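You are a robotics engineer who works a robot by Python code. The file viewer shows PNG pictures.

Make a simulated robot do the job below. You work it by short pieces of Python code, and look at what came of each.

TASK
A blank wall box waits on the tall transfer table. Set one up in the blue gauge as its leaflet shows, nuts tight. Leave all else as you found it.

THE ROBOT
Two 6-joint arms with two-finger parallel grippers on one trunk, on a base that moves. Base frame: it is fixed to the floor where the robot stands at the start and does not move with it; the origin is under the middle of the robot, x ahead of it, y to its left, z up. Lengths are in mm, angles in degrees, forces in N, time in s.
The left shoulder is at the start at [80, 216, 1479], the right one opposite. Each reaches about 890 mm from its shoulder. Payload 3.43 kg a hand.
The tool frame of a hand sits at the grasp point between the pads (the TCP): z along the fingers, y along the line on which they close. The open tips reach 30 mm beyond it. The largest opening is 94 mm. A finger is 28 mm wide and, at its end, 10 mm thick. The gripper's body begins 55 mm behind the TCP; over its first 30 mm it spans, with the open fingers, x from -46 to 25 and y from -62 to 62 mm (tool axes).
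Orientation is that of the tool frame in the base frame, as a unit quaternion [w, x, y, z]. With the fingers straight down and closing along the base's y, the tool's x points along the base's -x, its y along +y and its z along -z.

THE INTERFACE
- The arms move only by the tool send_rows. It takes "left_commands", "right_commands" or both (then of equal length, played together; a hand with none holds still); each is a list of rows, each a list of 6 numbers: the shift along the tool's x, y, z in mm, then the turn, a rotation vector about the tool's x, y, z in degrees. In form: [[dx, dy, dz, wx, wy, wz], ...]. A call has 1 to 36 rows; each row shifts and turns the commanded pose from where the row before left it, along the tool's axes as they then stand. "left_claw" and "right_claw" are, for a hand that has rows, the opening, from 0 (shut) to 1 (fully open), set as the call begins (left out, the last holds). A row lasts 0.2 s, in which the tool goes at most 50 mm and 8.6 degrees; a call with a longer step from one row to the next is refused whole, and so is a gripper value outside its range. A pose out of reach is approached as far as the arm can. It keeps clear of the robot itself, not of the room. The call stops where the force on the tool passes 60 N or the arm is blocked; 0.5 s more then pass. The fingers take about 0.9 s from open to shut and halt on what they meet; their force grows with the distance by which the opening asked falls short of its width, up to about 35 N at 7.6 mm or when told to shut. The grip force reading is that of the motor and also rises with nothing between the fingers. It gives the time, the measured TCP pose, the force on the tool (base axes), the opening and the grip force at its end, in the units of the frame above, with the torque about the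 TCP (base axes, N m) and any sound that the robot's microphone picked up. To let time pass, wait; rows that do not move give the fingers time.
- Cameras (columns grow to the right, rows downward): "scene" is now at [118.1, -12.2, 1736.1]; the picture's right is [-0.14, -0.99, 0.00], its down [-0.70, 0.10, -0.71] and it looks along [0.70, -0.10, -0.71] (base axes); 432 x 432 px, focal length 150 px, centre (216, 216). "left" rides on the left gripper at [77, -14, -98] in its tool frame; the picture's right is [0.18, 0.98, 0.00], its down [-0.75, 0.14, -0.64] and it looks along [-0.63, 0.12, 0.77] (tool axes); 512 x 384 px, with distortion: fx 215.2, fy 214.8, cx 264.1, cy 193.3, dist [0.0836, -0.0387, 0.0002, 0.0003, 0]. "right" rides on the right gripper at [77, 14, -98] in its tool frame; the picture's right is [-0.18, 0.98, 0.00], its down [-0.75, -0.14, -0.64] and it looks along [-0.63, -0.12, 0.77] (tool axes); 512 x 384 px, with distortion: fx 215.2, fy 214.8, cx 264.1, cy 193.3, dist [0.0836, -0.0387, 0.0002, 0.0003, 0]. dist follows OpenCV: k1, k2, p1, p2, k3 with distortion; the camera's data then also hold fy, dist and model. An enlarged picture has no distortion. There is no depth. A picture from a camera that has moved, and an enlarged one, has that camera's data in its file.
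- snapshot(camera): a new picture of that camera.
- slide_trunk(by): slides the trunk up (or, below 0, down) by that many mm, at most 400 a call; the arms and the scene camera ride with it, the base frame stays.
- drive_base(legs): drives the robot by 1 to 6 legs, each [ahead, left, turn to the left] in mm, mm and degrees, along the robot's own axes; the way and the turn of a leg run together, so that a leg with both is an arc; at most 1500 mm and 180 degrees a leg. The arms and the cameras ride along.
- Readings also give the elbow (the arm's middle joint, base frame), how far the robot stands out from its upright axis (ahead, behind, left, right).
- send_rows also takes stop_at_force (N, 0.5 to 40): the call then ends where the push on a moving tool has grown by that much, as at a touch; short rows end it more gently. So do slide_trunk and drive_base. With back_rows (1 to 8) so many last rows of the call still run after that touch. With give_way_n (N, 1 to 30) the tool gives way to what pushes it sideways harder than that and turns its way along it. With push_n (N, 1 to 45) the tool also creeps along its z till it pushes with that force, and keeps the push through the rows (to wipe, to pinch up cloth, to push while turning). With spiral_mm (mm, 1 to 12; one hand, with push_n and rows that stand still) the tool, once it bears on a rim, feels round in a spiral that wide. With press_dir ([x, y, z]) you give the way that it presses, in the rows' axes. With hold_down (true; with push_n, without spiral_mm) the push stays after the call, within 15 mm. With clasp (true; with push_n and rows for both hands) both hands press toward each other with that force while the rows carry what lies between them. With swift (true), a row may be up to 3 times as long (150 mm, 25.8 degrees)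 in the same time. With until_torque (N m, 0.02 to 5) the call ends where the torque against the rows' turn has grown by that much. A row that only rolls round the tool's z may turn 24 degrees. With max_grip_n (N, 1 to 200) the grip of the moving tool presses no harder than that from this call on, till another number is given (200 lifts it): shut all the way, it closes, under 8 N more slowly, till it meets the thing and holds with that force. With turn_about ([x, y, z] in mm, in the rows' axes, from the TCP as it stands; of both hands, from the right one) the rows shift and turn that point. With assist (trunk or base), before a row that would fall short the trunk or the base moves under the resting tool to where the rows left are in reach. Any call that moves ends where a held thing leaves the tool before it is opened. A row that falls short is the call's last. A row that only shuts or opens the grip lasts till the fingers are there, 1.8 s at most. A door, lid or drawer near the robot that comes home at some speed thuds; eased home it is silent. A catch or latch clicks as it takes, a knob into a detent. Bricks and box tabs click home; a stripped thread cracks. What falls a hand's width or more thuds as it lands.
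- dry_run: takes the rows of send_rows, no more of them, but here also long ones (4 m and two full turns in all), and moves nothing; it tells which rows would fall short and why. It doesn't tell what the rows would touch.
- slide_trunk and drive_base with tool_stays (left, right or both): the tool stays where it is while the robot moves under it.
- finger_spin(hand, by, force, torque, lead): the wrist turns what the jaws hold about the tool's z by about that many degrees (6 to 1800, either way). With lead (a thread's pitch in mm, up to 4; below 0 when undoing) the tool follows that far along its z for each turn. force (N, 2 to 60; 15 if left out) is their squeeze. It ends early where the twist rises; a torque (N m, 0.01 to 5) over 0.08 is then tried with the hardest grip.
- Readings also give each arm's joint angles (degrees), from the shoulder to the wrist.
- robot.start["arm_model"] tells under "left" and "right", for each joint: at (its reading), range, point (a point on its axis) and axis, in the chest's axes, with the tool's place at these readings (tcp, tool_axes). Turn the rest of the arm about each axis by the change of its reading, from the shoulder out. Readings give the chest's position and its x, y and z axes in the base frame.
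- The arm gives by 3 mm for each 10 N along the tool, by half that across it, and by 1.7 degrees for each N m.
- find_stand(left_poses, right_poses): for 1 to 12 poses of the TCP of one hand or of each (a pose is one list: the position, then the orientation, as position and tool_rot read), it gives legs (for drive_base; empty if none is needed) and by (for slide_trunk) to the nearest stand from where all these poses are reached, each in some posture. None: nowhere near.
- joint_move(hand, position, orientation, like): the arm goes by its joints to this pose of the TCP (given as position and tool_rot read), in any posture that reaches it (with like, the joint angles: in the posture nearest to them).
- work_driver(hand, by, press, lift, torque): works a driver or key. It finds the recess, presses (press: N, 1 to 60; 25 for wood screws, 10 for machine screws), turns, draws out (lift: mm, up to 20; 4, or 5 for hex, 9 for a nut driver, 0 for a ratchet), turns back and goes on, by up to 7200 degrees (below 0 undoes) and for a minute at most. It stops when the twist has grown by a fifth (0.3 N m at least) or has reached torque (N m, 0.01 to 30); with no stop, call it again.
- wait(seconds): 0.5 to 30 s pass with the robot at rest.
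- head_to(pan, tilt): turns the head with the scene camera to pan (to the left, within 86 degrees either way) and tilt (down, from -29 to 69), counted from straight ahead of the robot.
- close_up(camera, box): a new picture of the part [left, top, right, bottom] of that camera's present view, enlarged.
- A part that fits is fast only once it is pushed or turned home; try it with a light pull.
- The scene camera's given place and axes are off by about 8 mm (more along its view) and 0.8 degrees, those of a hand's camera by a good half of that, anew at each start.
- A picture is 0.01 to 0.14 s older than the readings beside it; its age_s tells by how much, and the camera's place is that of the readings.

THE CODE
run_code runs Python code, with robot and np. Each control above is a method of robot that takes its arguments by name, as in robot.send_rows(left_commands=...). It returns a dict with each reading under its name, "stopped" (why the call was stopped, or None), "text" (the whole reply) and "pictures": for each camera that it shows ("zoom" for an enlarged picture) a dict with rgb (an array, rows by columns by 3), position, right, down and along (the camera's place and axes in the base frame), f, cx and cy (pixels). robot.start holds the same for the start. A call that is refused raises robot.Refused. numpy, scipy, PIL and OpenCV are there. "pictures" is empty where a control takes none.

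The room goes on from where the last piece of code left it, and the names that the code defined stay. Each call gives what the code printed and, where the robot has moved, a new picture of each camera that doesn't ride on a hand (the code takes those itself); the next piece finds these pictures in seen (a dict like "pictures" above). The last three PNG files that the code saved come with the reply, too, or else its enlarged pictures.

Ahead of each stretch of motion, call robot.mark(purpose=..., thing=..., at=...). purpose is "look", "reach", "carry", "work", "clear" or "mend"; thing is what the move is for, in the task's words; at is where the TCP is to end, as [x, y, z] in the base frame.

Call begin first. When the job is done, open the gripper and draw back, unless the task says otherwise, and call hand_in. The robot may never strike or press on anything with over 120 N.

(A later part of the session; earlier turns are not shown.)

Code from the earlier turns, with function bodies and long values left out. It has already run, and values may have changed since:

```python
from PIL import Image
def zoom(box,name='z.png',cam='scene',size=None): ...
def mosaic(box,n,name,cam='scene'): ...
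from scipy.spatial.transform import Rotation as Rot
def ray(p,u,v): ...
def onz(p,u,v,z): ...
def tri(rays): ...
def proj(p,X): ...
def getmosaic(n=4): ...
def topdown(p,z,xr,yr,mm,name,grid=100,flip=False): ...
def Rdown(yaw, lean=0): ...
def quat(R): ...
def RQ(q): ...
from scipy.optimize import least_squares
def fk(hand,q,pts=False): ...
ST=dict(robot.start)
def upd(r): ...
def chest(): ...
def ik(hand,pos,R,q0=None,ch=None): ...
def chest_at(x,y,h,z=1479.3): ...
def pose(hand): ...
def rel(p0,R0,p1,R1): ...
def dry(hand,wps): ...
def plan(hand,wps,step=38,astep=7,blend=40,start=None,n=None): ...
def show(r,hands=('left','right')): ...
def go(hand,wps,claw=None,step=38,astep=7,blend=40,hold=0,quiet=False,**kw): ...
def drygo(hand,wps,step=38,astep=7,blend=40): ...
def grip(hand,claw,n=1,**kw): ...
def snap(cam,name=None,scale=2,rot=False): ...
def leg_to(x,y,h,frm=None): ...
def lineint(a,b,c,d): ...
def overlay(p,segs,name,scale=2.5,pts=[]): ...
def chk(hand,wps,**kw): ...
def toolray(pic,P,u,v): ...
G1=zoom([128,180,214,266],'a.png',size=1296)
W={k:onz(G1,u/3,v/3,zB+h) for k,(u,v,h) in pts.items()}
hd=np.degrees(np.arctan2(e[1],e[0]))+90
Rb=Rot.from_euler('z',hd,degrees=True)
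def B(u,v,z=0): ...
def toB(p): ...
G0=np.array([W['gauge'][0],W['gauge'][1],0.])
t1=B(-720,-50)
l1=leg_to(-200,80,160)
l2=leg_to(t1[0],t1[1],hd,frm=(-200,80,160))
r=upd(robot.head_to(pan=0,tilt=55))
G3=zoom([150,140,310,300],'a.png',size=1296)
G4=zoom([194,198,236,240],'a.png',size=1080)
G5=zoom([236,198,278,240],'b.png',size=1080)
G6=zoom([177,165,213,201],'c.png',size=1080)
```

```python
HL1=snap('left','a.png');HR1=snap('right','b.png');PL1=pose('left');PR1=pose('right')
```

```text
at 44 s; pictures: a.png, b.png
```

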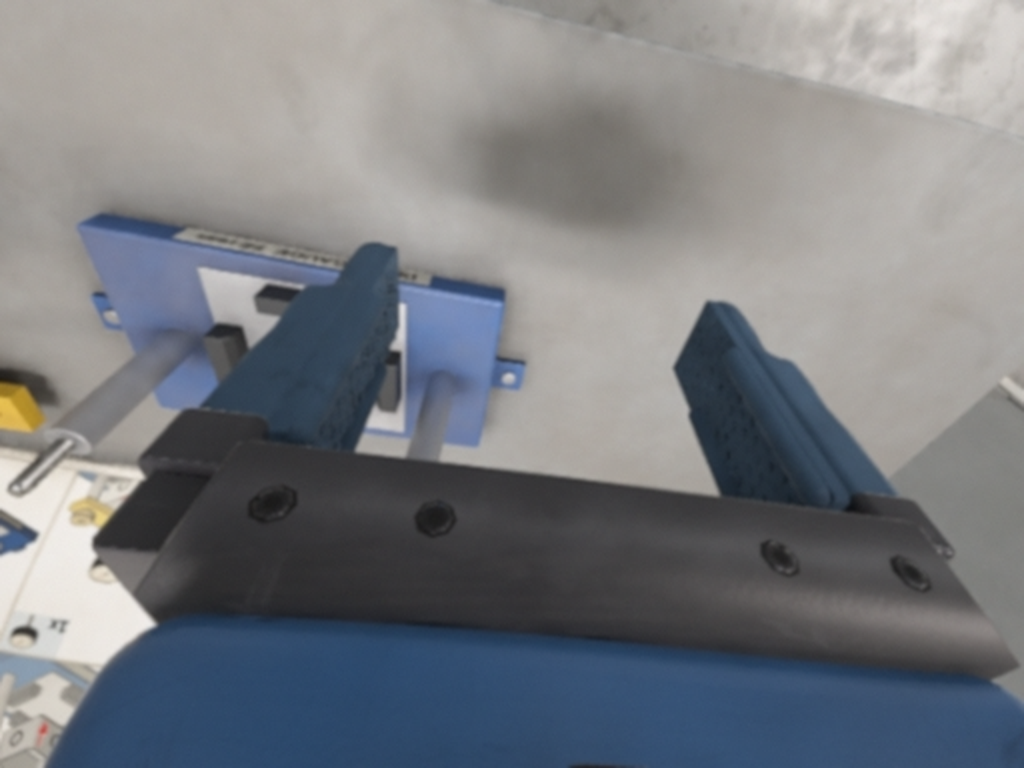

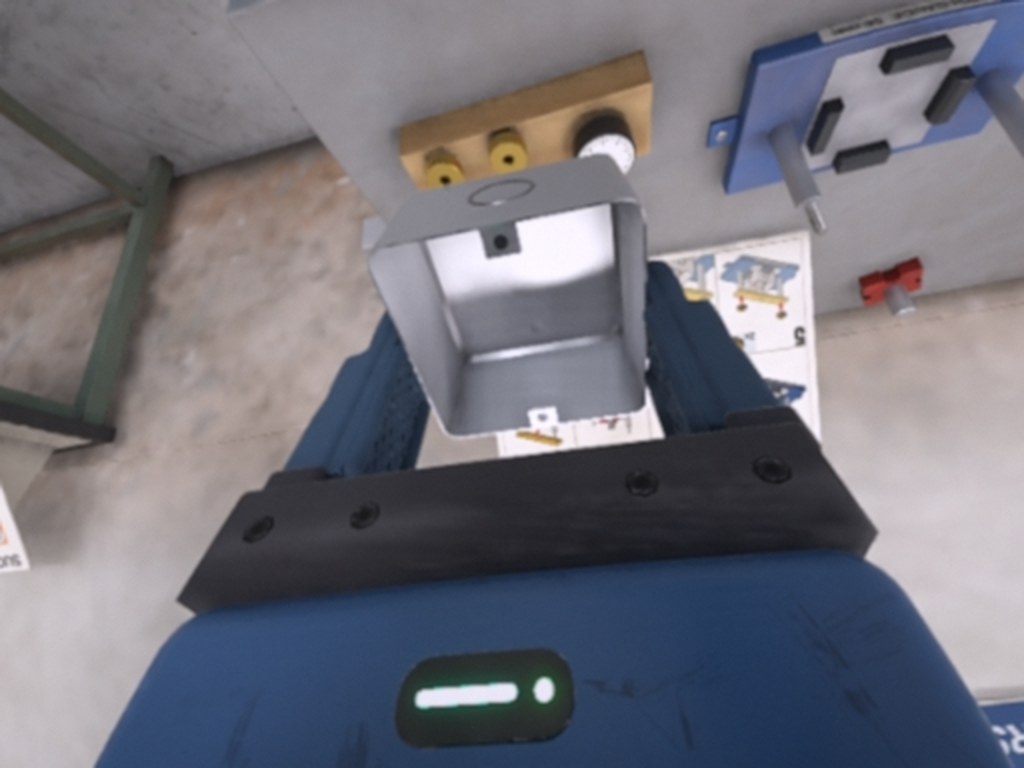

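```python
ZL1=zoom([0,100,200,250],'a.png',cam='left',size=1280)
ZL2=zoom([160,125,280,230],'b.png',cam='left',size=1280)
ZR1=zoom([345,0,512,125],'c.png',cam='right',size=1280)
ZR2=zoom([190,10,340,122],'d.png',cam='right',size=1280)
ZR3=zoom([390,105,476,170],'e.png',cam='right',size=1280)
import os
for n in 'abc': Image.open(n+'.png').save(n+'.png')
```

```text
at 44 s; pictures: a.png, b.png, c.png
```

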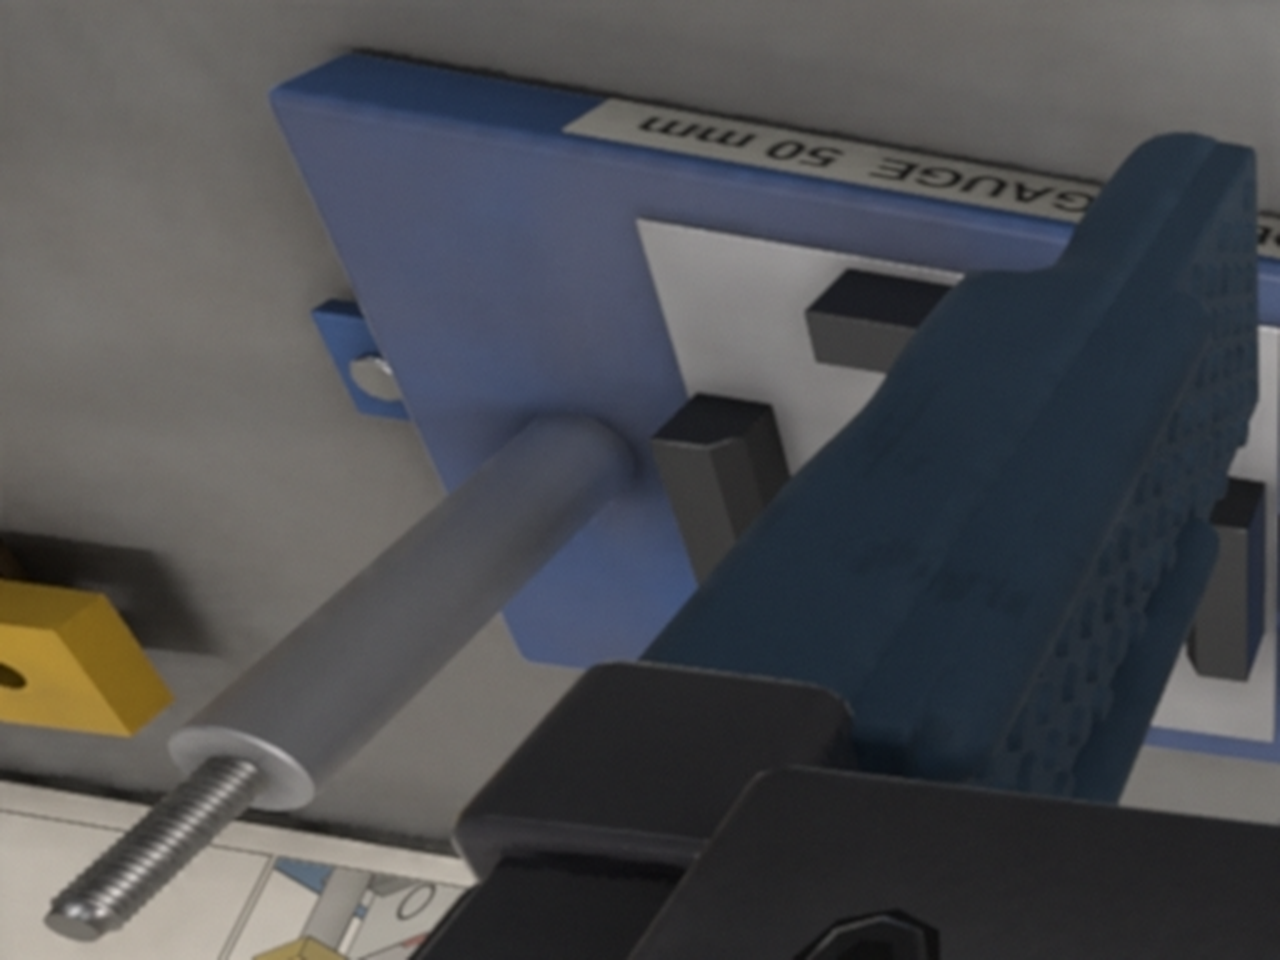

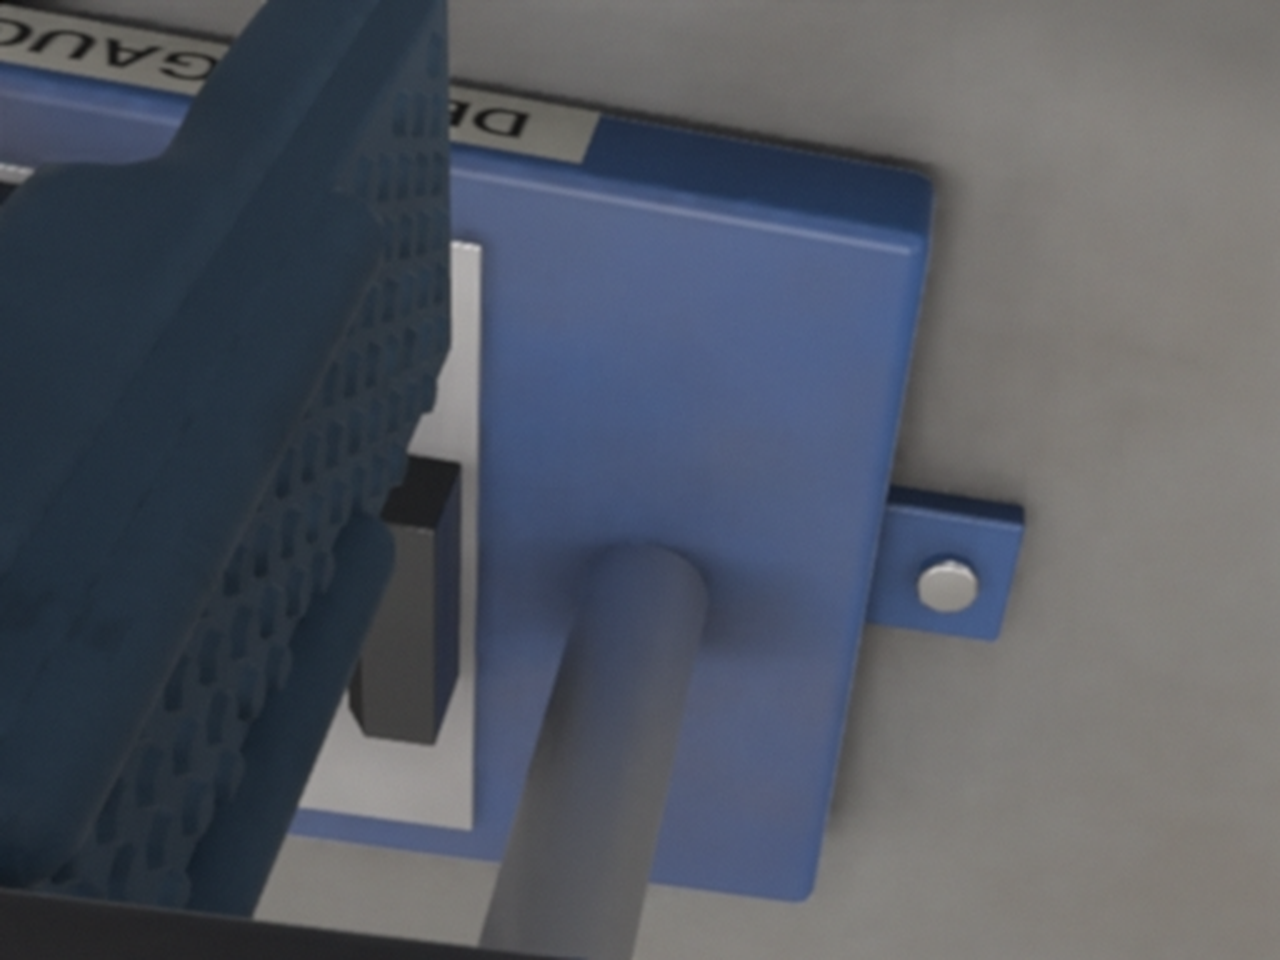

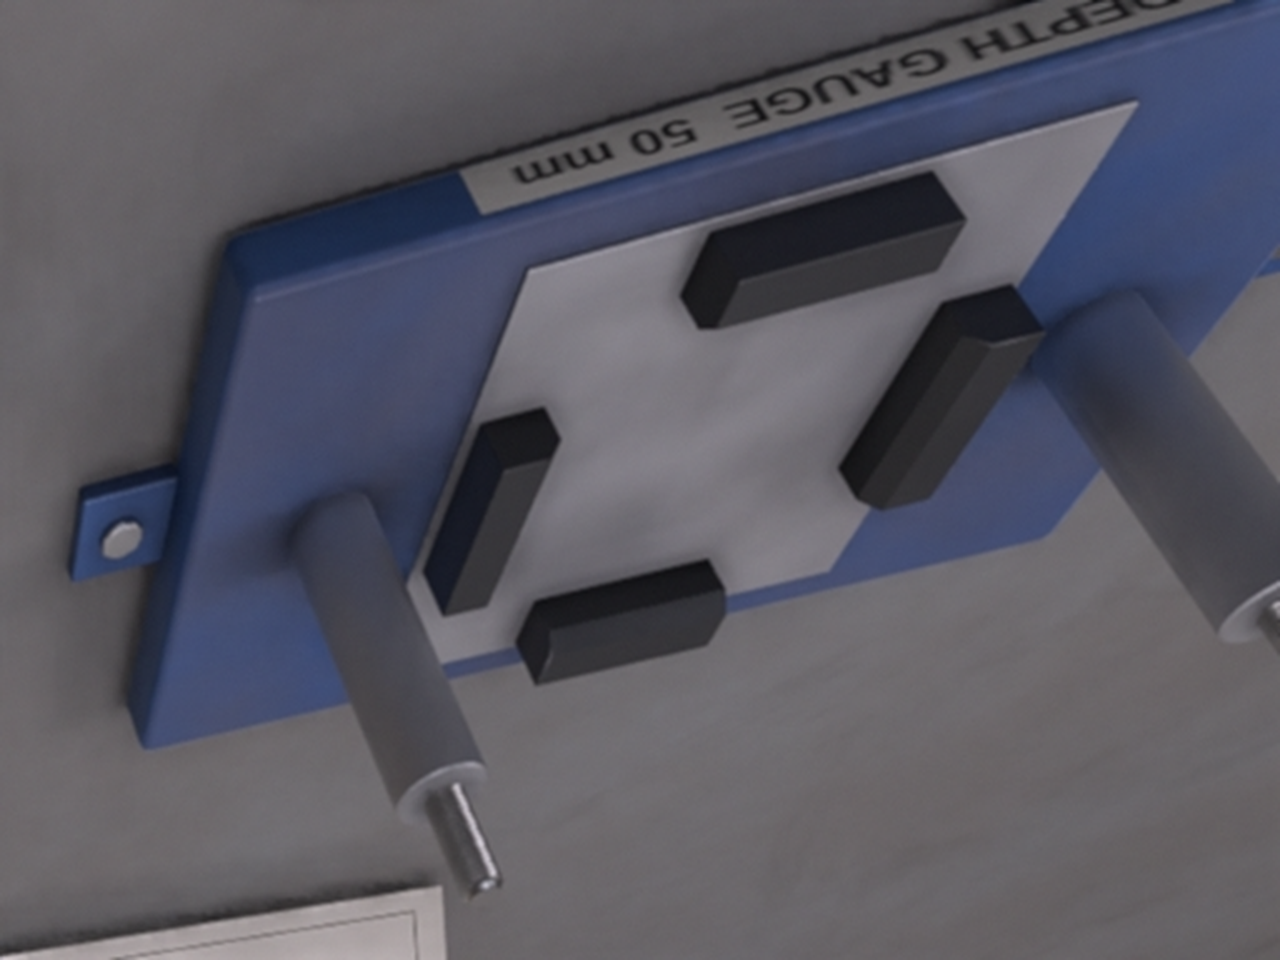

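```python
OBS=[]
def add(cam,pic,sc,sig=1.0,**pts):
    for k,(u,v) in pts.items():
        o,d=ray(pic,u/sc,v/sc);C=np.stack([pic['right'],pic['down'],pic['along']],1)
        OBS.append(dict(cam=cam,name=k,o=o,C=C,dc=C.T@d,shot=(cam,)+tuple(np.round(o,0)),sig=sig))
CAL={c:np.zeros(6) for c in('scene','left','right')}
EXTRA=[]
def cal(pic,cam,x=None):
    x=CAL[cam] if x is None else x
    p=dict(pic);C=np.stack([pic['right'],pic['down'],pic['along']],1)
    p['position']=pic['position']+C@x[:3];C2=C@Rot.from_rotvec(np.radians(x[3:])).as_matrix()
    p['right'],p['down'],p['along']=C2.T
    return p
def ba(verbose=True):
    global PT,SHOT
    names=[n for n in dict.fromkeys(o['name'] for o in OBS) if len({o['shot'] for o in OBS if o['name']==n})>1]
    ob=[o for o in OBS if o['name'] in names];shots=list(dict.fromkeys(o['shot'] for o in ob));cams=['scene','left','right']
    X0=[tri([(o['o'],o['C']@o['dc']) for o in ob if o['name']==n])[0] for n in names]
    ci=np.array([cams.index(o['cam']) for o in ob]);si=np.array([shots.index(o['shot']) for o in ob]);ni=np.array([names.index(o['name']) for o in ob])
    O=np.array([o['o'] for o in ob]);C=np.array([o['C'] for o in ob]);D=np.array([o['dc'] for o in ob]);sg=np.array([o['sig'] for o in ob])*1e-3
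    ssig=np.array([[2,2,2,.2,.2,.2] if s_[0]=='scene' else [.7,.7,.7,.12,.12,.12] for s_ in shots])
    def un(x): return x[:18].reshape(3,6),x[18:18+6*len(shots)].reshape(-1,6),x[18+6*len(shots):].reshape(-1,3)
    def f(x):
        K,S,X=un(x);e=K[ci]+S[si]
        pc=np.einsum('nji,nj->ni',C,X[ni]-O)-e[:,:3]
        pc=Rot.from_rotvec(np.radians(e[:,3:])).inv().apply(pc);pc/=np.linalg.norm(pc,axis=1)[:,None]
        res=[((pc-D)/sg[:,None]).ravel(),(K/np.array([[5,5,8,.5,.5,.5],[2.5,2.5,4,.3,.3,.3],[2.5,2.5,4,.3,.3,.3]])).ravel(),(S/ssig).ravel()]
        for g in EXTRA: res.append(np.ravel(g(dict(zip(cams,K)),dict(zip(names,X)))))
        return np.concatenate(res)
    s_=least_squares(f,np.r_[np.zeros(18+6*len(shots)),np.ravel(X0)],loss='soft_l1',f_scale=2)
    K,S,X=un(s_.x);PT=dict(zip(names,X));SHOT=dict(zip(shots,S))
    for c,k in zip(cams,K): CAL[c]=k
    rr=np.linalg.norm(s_.fun[:3*len(ob)].reshape(-1,3),axis=1)
    if verbose:
        for c in cams: print(c,CAL[c])
        for i,n in enumerate(names): print(n,toB(PT[n]),'maxres %.1f'%rr[ni==i].max(),(ni==i).sum())
        for k,v in SHOT.items(): print(k[0],v)
add('scene',G4,2.5,0.7,pFR=(707,696),pFL=(288,689),pBL=(310,353),pBR=(707,358),sR=(961,552),studR=(819,277),studL=(173,268),shR=(814,337),shL=(183,329))
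add('left',ZL1,2.5,1.5,pFR=(637,220),studR=(73,925),shR=(242,768))
add('left',ZL2,2.5,1,pFL=(481,244),pBL=(472,829),sL=(948,588))
add('right',ZR1,2.5,1,pFR=(528,268),pFL=(1139,101),pBL=(831,570),sR=(123,541),studR=(486,888),shR=(443,792),leafL=(441,887))
add('scene',G1,3,1,pFR=(566,876),pFL=(386,917),pBL=(359,820),pBR=(537,779),sR=(658,812),sL=(259,920),studL=(291,741),red=(137,600),dial=(835,745),nut1=(953,744),nut2=(1031,720),hL=(758,691),hM=(866,664),hR=(972,637),leafTL=(331,303),leafTR=(931,222),leafL=(417,728),leafR=(1002,618))
add('scene',G5,2.5,0.7,hL=(205,275),hM=(491,279),hR=(778,283),dial=(351,638),leafR=(873,177))
add('scene',G6,2.5,0.7,red=(507,419))
add('scene',G3,3,1.5,leafTL=(531,142),leafTR=(1049,177),leafL=(513,486))
add('right',HR1,2,3,red=(904,310),nut1=(508,159),nut2=(444,180))
ba()
Image.open('d.png').save('d.png');Image.open('e.png').save('e.png')
```

```text
scene [-1.56 -0.19  2.3   0.08 -0.46 -0.4 ]
left [-3.31  0.45  3.71 -0.25 -0.05  0.2 ]
right [ 1.5   0.22 -7.04  0.19  0.37  0.01]
pFR [-85.26 -44.42 871.52] maxres 1.8 4
pFL [-87.11  63.08 872.67] maxres 1.5 4
pBL [ 19.6   64.85 874.03] maxres 1.5 4
pBR [ 21.4  -43.38 873.35] maxres 1.1 2
sR [ -30.86 -111.75  859.99] maxres 0.3 3
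studR [-33.15 -67.97 981.78] maxres 1.2 3
studL [-33.97  88.37 979.27] maxres 0.4 2
shR [-32.1  -67.94 954.19] maxres 1.1 3
sL [-30.29 132.69 855.85] maxres 0.2 2
leafL [143.02  19.02 858.88] maxres 0.6 3
red [308.76 179.65 913.4 ] maxres 1.0 3
dial [ -91.79 -220.35  918.58] maxres 0.1 2
nut1 [-108.52 -293.28  907.5 ] maxres 0.3 2
nut2 [-106.31 -347.45  908.97] maxres 0.0 2
hL [  48.05 -200.3   882.11] maxres 0.1 2
hM [  49.06 -278.04  882.12] maxres 0.3 2
hR [  49.94 -356.07  882.35] maxres 0.2 2
leafTL [ 291.76    7.43 1118.48] maxres 0.5 2
leafTR [ 257.18 -411.15 1117.89] maxres 0.2 2
leafR [ 112.49 -400.41  852.81] maxres 1.2 2
scene [-0.41  0.14  0.76 -0.05 -0.08  0.  ]
left [-0.22  0.04  0.1  -0.04 -0.01  0.03]
right [ 0.11  0.02 -0.16  0.03  0.05  0.  ]
scene [ 0.16 -0.17 -0.61  0.07  0.01 -0.06]
at 44 s; pictures: d.png, e.png
```

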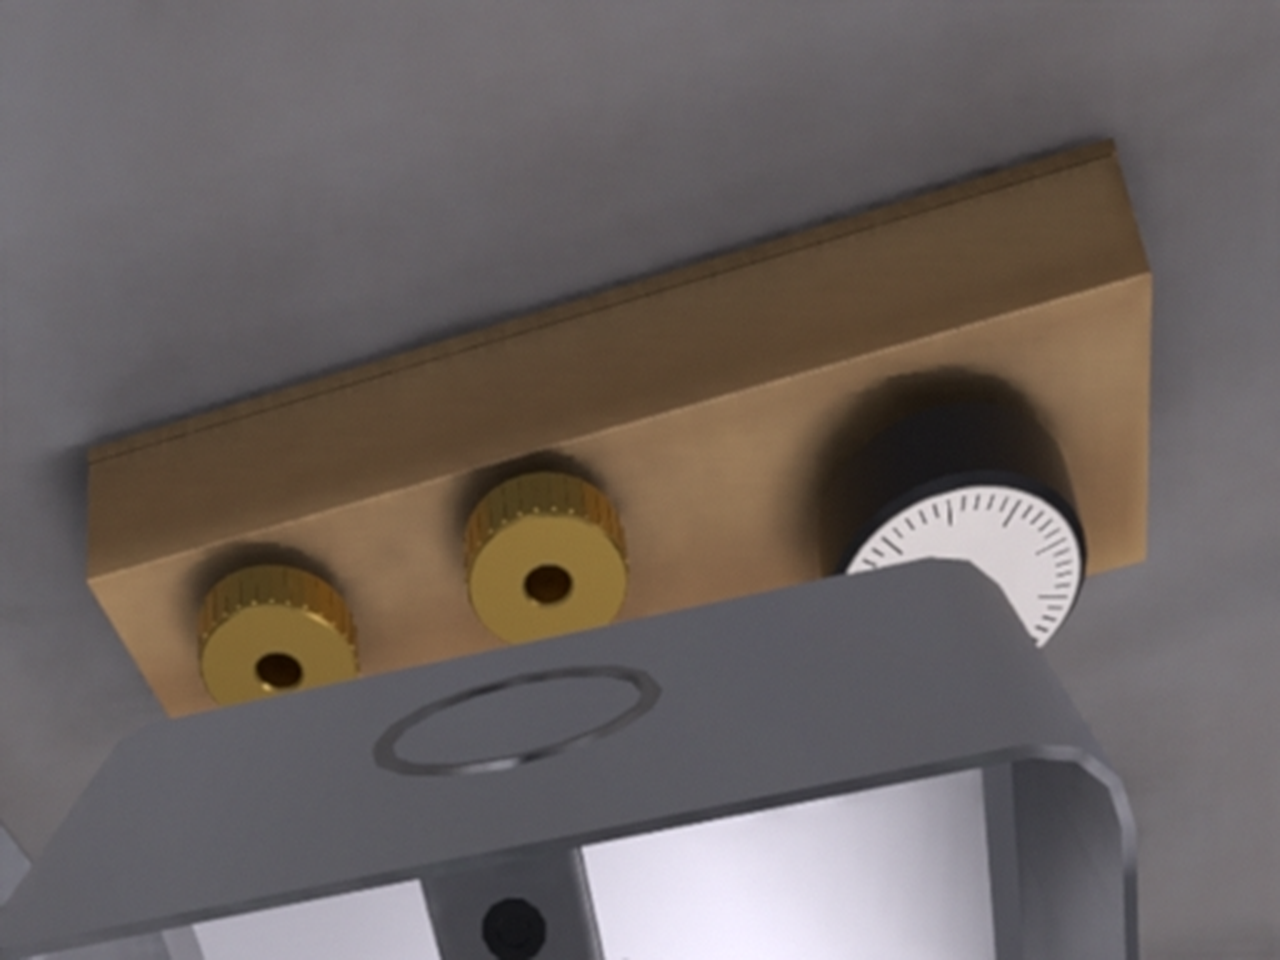

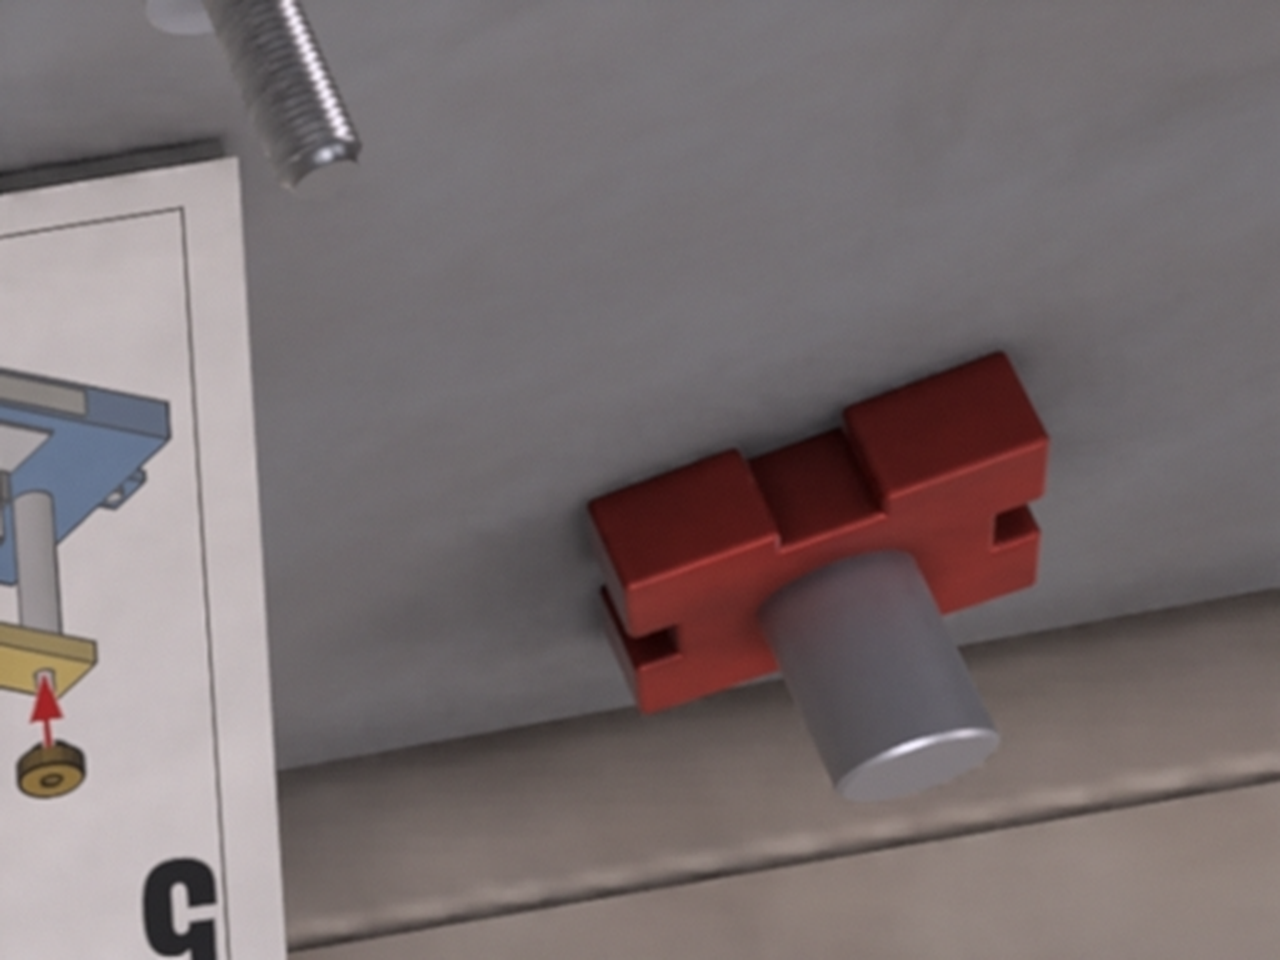

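```python
OBS[:]=[o for o in OBS if not(o['cam']=='right' and o['name'] in('red','nut1','nut2'))]
add('right',ZR2,2.5,1,nut1=(548,585),nut2=(279,673))
add('right',ZR3,2.5,1,red=(918,766))
EXTRA.append(lambda K,X:[(X[n][2]-X['pFR'][2])/.1 for n in('pFL','pBL','pBR')]+[(X['studR'][2]-X['studL'][2])/.3,(X['sR'][2]-X['sL'][2])/.3,(X['hL'][2]-X['hR'][2])/.3,(X['nut1'][2]-X['nut2'][2])/.3]
   +list(((X['studR']+X['studL'])/2-(X['pFR']+X['pFL']+X['pBL']+X['pBR'])/4)[:2]/.3))
ba(False);print(CAL)
G0=(PT['pFR']+PT['pFL']+PT['pBL']+PT['pBR'])/4*[1,1,0]
e=(PT['pFR']-PT['pFL'])+(PT['pBR']-PT['pBL'])+(PT['studR']-PT['studL']);hd=np.degrees(np.arctan2(e[1],e[0]))+90
Rb=Rot.from_euler('z',hd,degrees=True);print(G0,hd)
for k,v in PT.items():print(k,toB(v))
g6=cal(G6,'scene');zt_=PT['red'][2]-44
C=np.array([toB(onz(g6,u/2.5,v/2.5,zt_)) for u,v in [(370,497),(599,429),(684,580),(448,654)]]);print(C,C.mean(0),[round(np.linalg.norm(C[i]-C[i-1]),1) for i in range(4)],[round(np.degrees(np.arctan2(*(C[i]-C[i-1])[1::-1])),1) for i in range(4)])
g3=cal(G3,'scene');print('edge',toB(onz(g3,600/3,854/3,851)),'back',toB(onz(g3,450/3,307/3,851)))
def RB(yaw,lean=0): return Rdown(hd+yaw,lean)
print('base',toB(np.r_[ST['robot x, y, heading'][:2],0]),toB(ST['chest position']))
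st=B(-362,-55);ch=chest_at(st[0],st[1],hd)
for h,pp,R in [('left',B(342,163,918),RB(20,22)),('left',B(305,150,1030),RB(20,22)),('left',B(0,0,1050),RB(0,22)),('left',B(0,0,940),RB(0,22)),('right',B(-30,0,1075),RB(0,10)),('right',B(0,0,1020),RB(0)),('right',B(0,0,935),RB(0)),('right',B(78,-290,895),RB(90)),('right',B(0,0,1020),RB(90)),('right',B(0,0,1020),RB(-90)),('right',B(-80,-300,920),RB(0)),('right',B(-80,-355,920),RB(0)),('right',B(0,78,1025),RB(0)),('right',B(0,-78,1025),RB(0)),('right',B(-62,-230,1000),RB(0))]:
    print(h,toB(pp),ik(h,pp,R,ch=ch))
```

```text
{'scene': array([-1.73, -2.45,  2.35, -0.14, -0.42, -0.26]), 'left': array([-3.26, -0.52,  4.2 , -0.01, -0.02,  0.12]), 'right': array([ 1.68,  0.66, -6.87,  0.5 ,  0.25, -0.04])}
[-1394.81   286.39     0.  ] 173.82041234512212
pFR [-53.66 -53.8  870.92]
pFL [-53.75  53.68 870.93]
pBL [ 53.84  54.3  870.94]
pBR [ 53.58 -54.18 870.93]
sR [   0.62 -121.86  857.77]
studR [ -0.11 -78.08 979.58]
studL [ -0.27  78.07 979.5 ]
shR [  0.43 -78.04 952.24]
sL [  0.37 122.3  857.77]
leafL [176.15   6.7  855.88]
red [341.05 164.22 913.59]
dial [ -61.35 -229.92  916.09]
nut1 [ -75.35 -303.31  902.25]
nut2 [ -72.32 -358.03  902.25]
hL [  78.61 -211.64  879.27]
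hM [  78.57 -289.49  879.14]
hR [  78.37 -367.61  879.27]
leafTL [ 324.27   -7.57 1116.56]
leafTR [ 287.77 -426.7  1113.05]
leafR [ 140.37 -412.88  849.23]
[[361.76 207.44 869.59]
 [389.97 147.24 869.59]
 [330.74 118.86 869.59]
 [301.72 179.37 869.59]] [346.05 163.23 869.59] [np.float64(66.3), np.float64(66.5), np.float64(65.7), np.float64(67.1)] [np.float64(25.1), np.float64(-64.9), np.float64(-154.4), np.float64(115.6)]
edge [-187.13  -72.21  851.  ] back [429.61  79.26 851.  ]
base [-686.2   -37.19    0.  ] [-682.19  -37.06 1479.1 ]
left [342. 163. 918.] (array([ -2.48,  37.88,   0.  ,  38.98,  -9.86, -56.79,  26.43]), 1.6982016698247273e-13)
left [ 305.  150. 1030.] (array([ -4.1 ,  27.45,   0.  ,  77.29,  -8.84, -84.57,  23.37]), 2.0300990328926507e-12)
left [   0.    0. 1050.] (array([ -38.02,  -11.21,    0.  ,  130.52,  -13.61, -101.35,   33.21]), 8.561986453758112e-11)
left [  0.   0. 940.] (array([-38.02, -15.11,   0.  , 113.55, -13.5 , -81.05,  38.08]), 1.9929881563254968e-13)
right [ -30.    0. 1075.] (array([ -51.34,    2.79,    0.  ,  121.7 ,   -8.87, -115.  ,   46.74]), 12.24466057110813)
right [   0.    0. 1020.] (array([ -43.8 ,    7.99,    0.  ,  106.72,    0.01, -114.72,   43.8 ]), 2.325677576976725e-13)
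right [  0.   0. 935.] (array([-43.8 ,   5.53,   0.  ,  94.27,   0.01, -99.8 ,  43.8 ]), 1.6709607474144153e-13)
right [  78. -290.  895.] (array([  3.07,   0.71,   0.  ,  92.77,   0.01, -93.49, -93.07]), 2.2038698650867933e-13)
right [   0.    0. 1020.] (array([ -43.8 ,    8.  ,    0.  ,  106.71,    0.01, -114.72,  -46.19]), 1.6967233918903146e-13)
right [   0.    0. 1020.] (array([ -43.8 ,    7.99,    0.  ,  106.73,    0.01, -114.72,  133.81]), 1.7358909712701489e-12)
right [ -80. -300.  920.] (array([  8.26, -24.27,   0.  , 119.31,   0.  , -95.05,  -8.26]), 2.4716299673805793e-13)
right [ -80. -355.  920.] (array([ 22.65, -21.85,   0.  , 117.71,   0.  , -95.86, -22.65]), 2.04735192764917e-12)
right [   0.   78. 1025.] (array([ -51.01,   16.89,    0.  ,   95.44,    0.02, -112.34,   51.01]), 4.14115468759149e-13)
right [  -0.  -78. 1025.] (array([ -34.31,   -0.19,    0.  ,  116.79,    0.01, -115.  ,   34.32]), 6.763323662640964)
right [ -62. -230. 1000.] (array([ -10.45,  -19.44,    0.  ,  130.48,    0.01, -111.05,   10.45]), 4.2010153965044637e-13)
at 44 s; pictures: none, as the robot has not moved
```

```python
def plan2(wl,wr,step=38,astep=7,blend=40):
    n=max(len(plan('left',wl,step,astep,blend)[0]),len(plan('right',wr,step,astep,blend)[0]))
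    return plan('left',wl,step,astep,blend,n=n)[0],plan('right',wr,step,astep,blend,n=n)[0]
a,b=plan2([(B(-25,170,1035),RB(25,22))],[(B(-375,10,1075),RB(0,20))],step=30)
t=robot.dry_run(left_commands=a,right_commands=b)['text'];print(len(a),t)
if 'every' in t:
    robot.mark(purpose='carry',thing='blank wall box',at=list(B(0,0,933)))
    r=upd(robot.send_rows(left_commands=a,right_commands=b,left_claw=0.55));show(r)
    HR2=snap('right');HL2=snap('left')
    ZR4=zoom([130,0,400,200],None,cam='right')
    G7=zoom([238,204,284,250],'c.png',size=1080)
    st=B(-362,-55);lg=leg_to(st[0],st[1],hd);print(lg)
    r=upd(robot.drive_base(legs=[lg]));show(r)
    print(toB(r['left_position']),toB(r['right_position']))
    HR3=snap('right','a.png');HL3=snap('left','b.png')
```

```text
14 every row is in reach
t 47.5 stopped: None
left [-1389.2, 117.7, 1034.9] ypr [-160.98  -22.08   -0.08] F [-0.5, -0.6, 0.1] T [0.0, 0.04, 0.02] w 52.0 gf 0.0 q [-5.8, 26.8, 0.0, 79.4, -10.9, -86.9, 29.0]
right [-1024.2, 235.8, 1076.1] ypr [173.68 -19.95   0.18] F [-0.2, 0.5, -2.0] T [-0.02, -0.01, 0.04] w 74.2 gf 35.1 q [-58.4, -2.2, 0.0, 127.8, -18.6, -113.8, 49.9]
  > left joints allow a turn about the tool's z of: [200.0, -140.0]
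  > right joints allow a turn about the tool's z of: [70.0, -220.0]
base [-708.6, 249.5, 174.5] chest [-712.6, 249.7, 1479.1]
[324.0882486763497, -19.733855122870892, -0.6795876548778779]
t 51.0 stopped: None
left [-1706.8, 176.4, 1035.9] ypr [-161.68  -22.05   -0.17] F [0.6, 0.4, -0.8] T [0.03, -0.02, -0.01] w 52.0 gf 0.0 q [-5.8, 26.8, 0.0, 79.4, -10.9, -86.9, 28.9]
right [-1340.1, 291.3, 1075.6] ypr [173.12 -19.96   0.05] F [-1.3, -0.1, -0.6] T [0.0, 0.02, -0.01] w 74.2 gf 34.8 q [-58.4, -2.3, 0.0, 127.8, -18.6, -113.7, 49.9]
base [-1030.2, 298.7, 173.9] chest [-1030.1, 301.3, 1479.3]
[ 298.33  142.94 1035.9 ] [ -53.87  -10.77 1075.6 ]
at 51 s; pictures: scene, c.png, a.png, b.png
```

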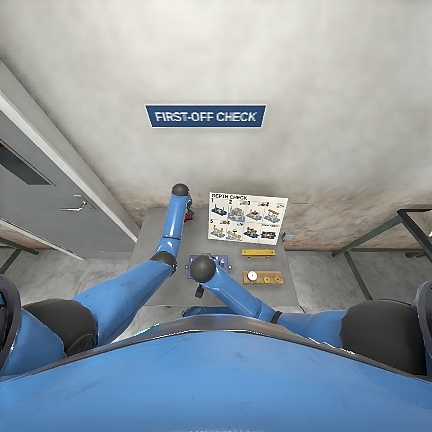

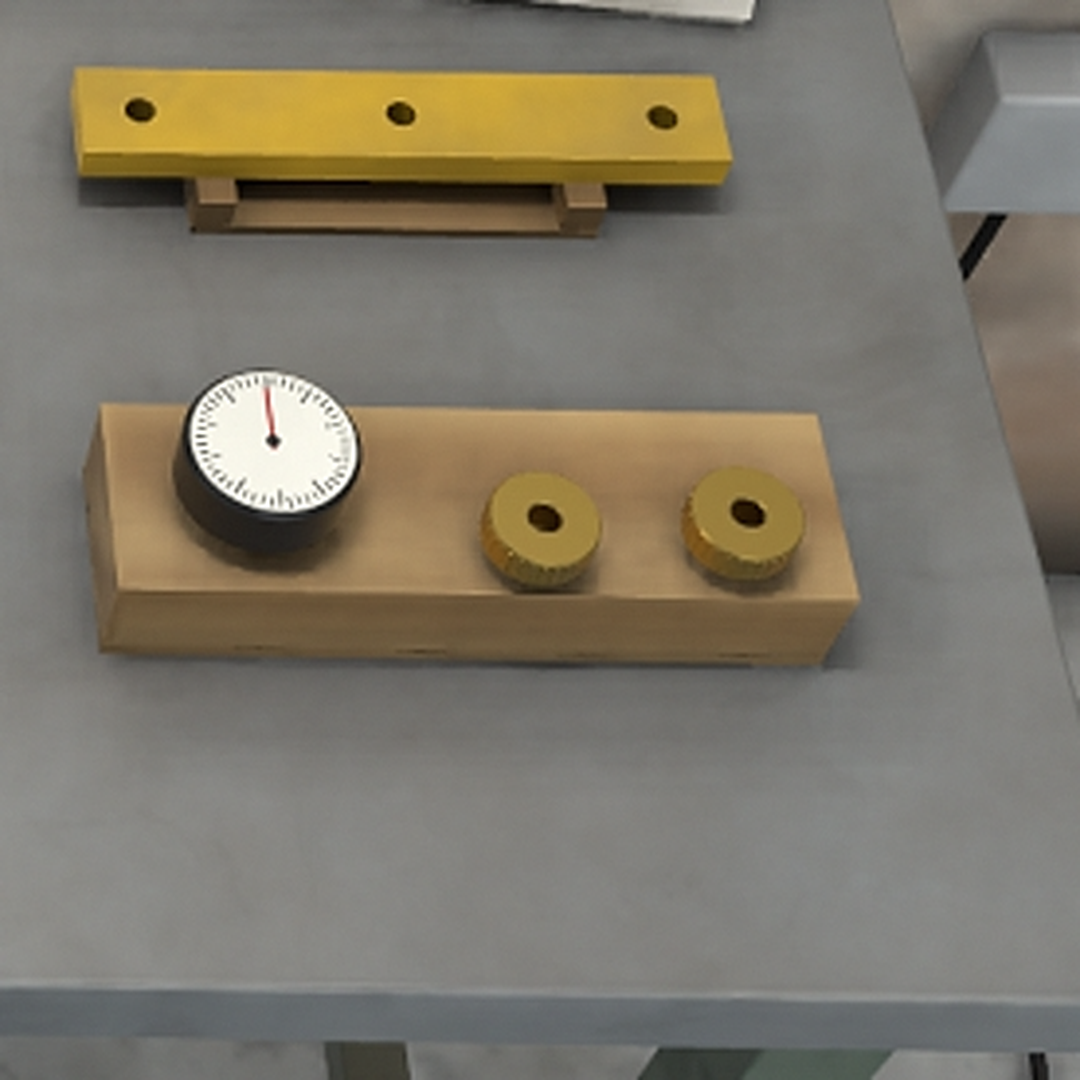

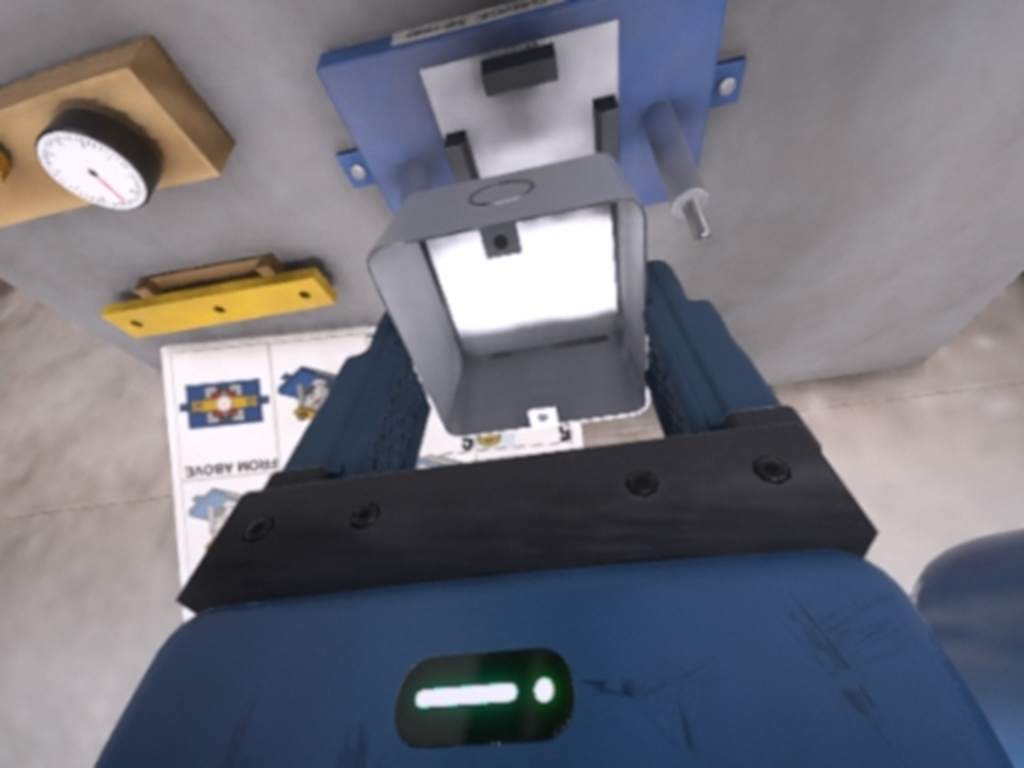

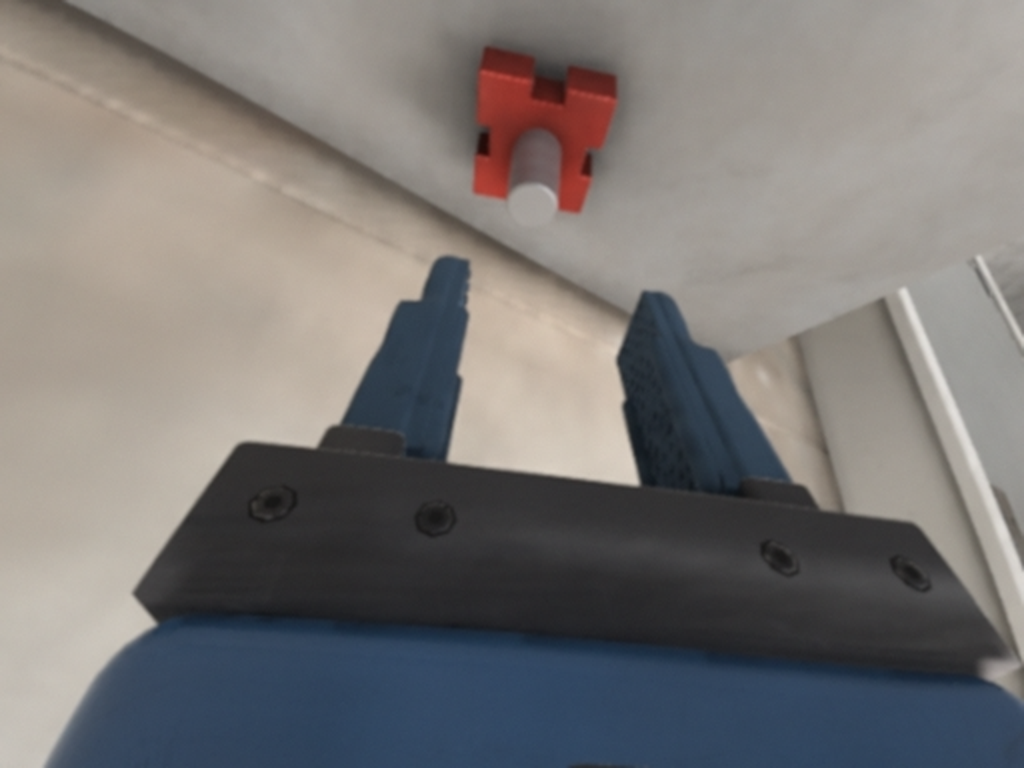

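```python
ZR5=zoom([155,0,385,172],'a.png',cam='right',size=1280);PR5=pose('right')
ZR6=zoom([0,15,200,180],'b.png',cam='right',size=1280)
ZL3=zoom([200,15,340,120],'c.png',cam='left',size=1280)
G8=zoom([236,240,292,296],None)
G9=zoom([180,244,236,300],None)
```

```text
at 51 s; pictures: a.png, b.png, c.png
```

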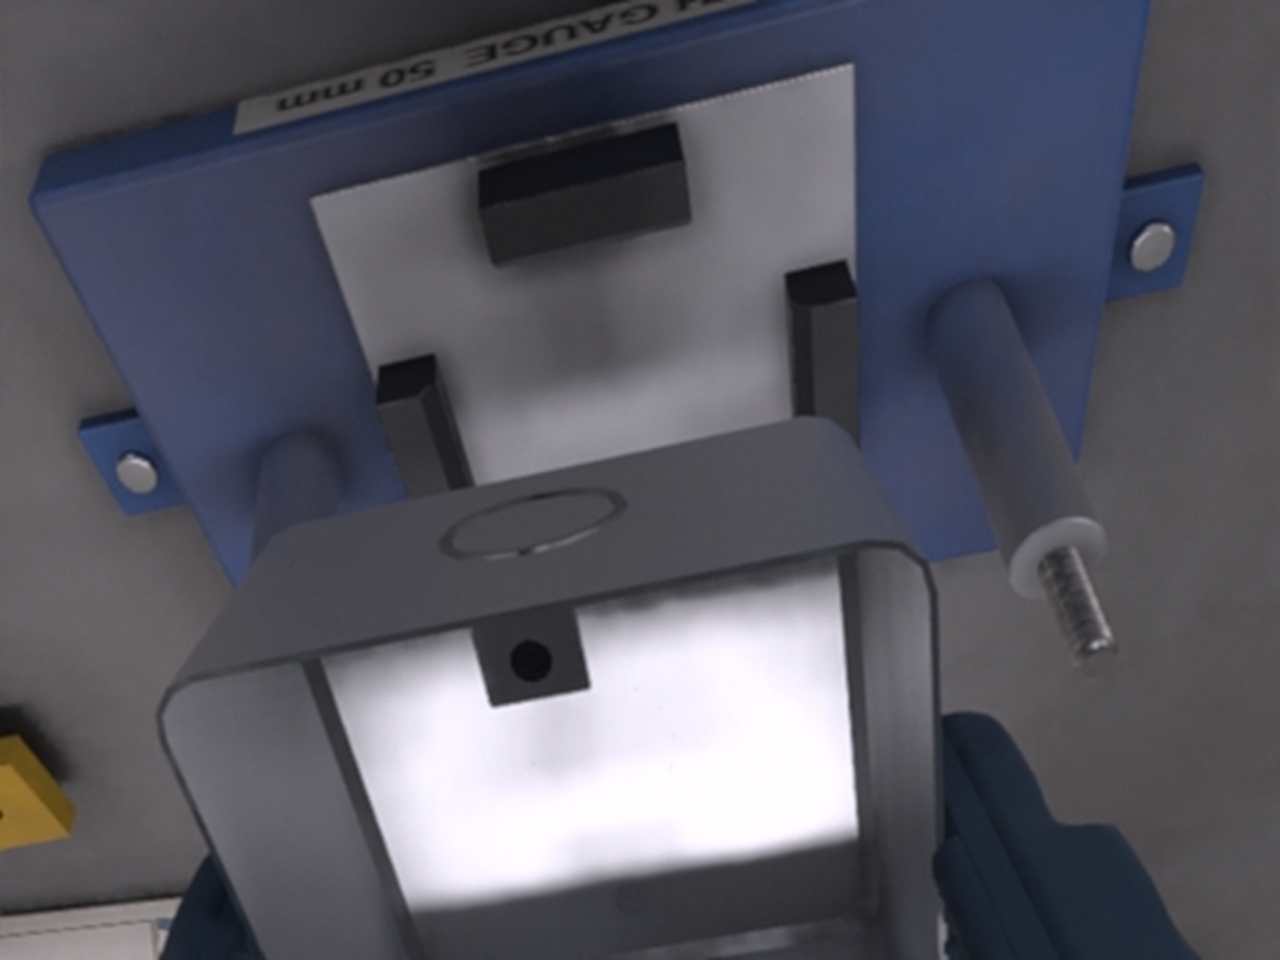

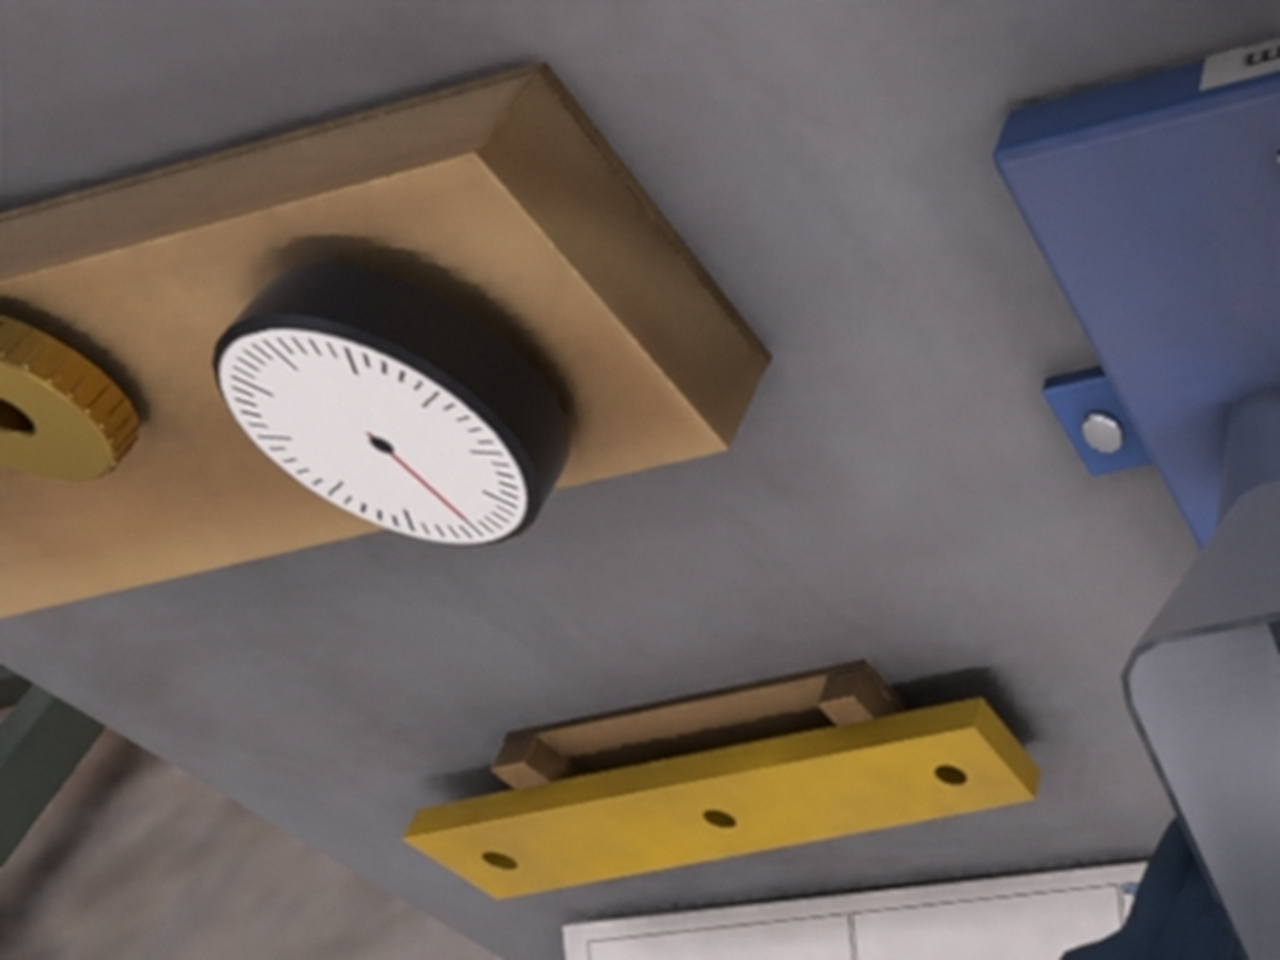

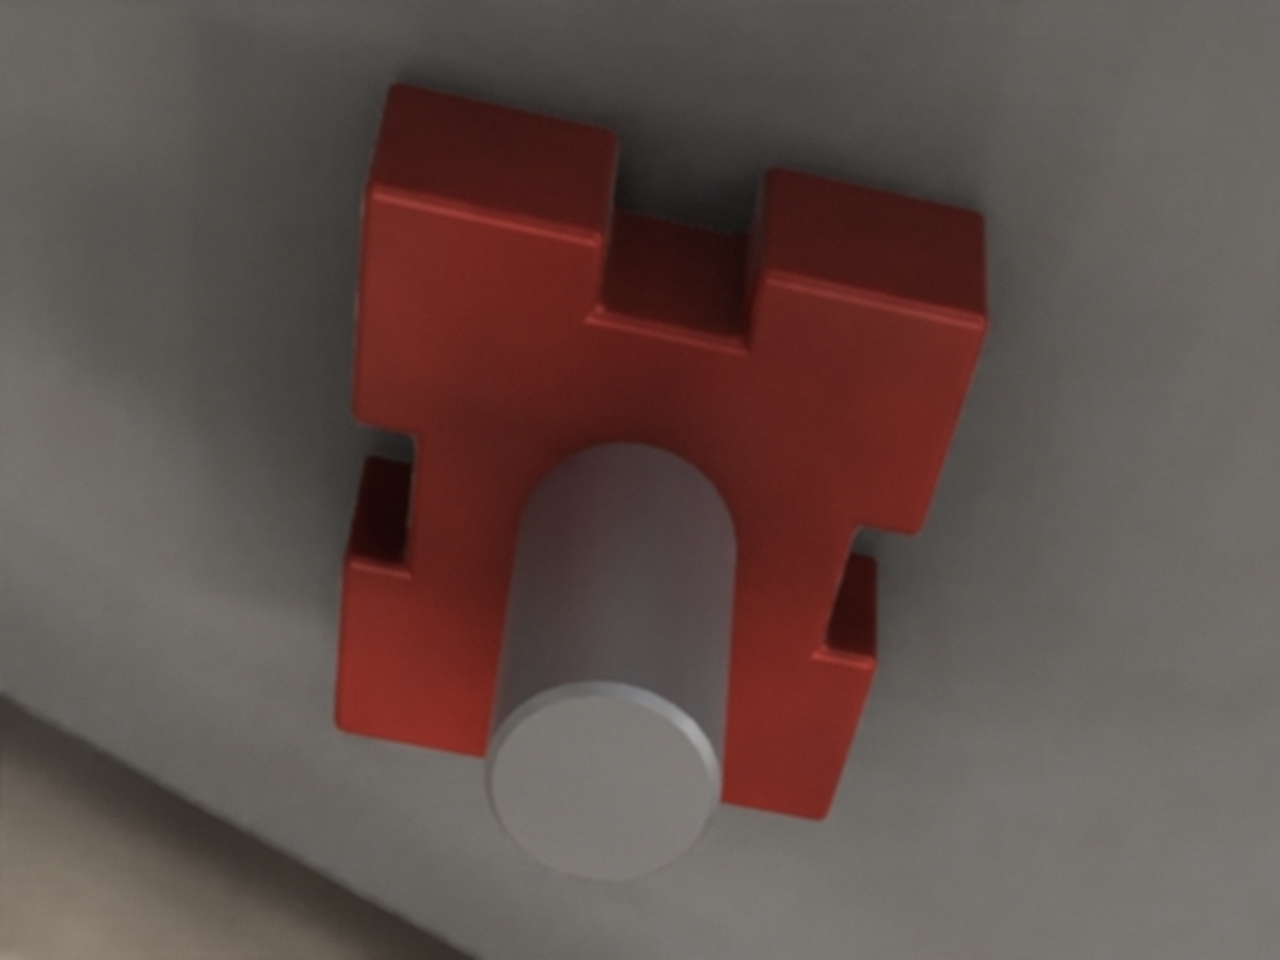

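```python
def save(p,name,scale=2.5):
    im=Image.fromarray(p['rgb']);im.resize((int(im.width*scale),int(im.height*scale)),Image.LANCZOS).save(name)
save(G8,'a.png');save(G9,'b.png')
ZL4=zoom([180,110,380,260],'c.png',cam='left',size=1280);PL4=pose('left')
```

```text
at 51 s; pictures: a.png, b.png, c.png
```

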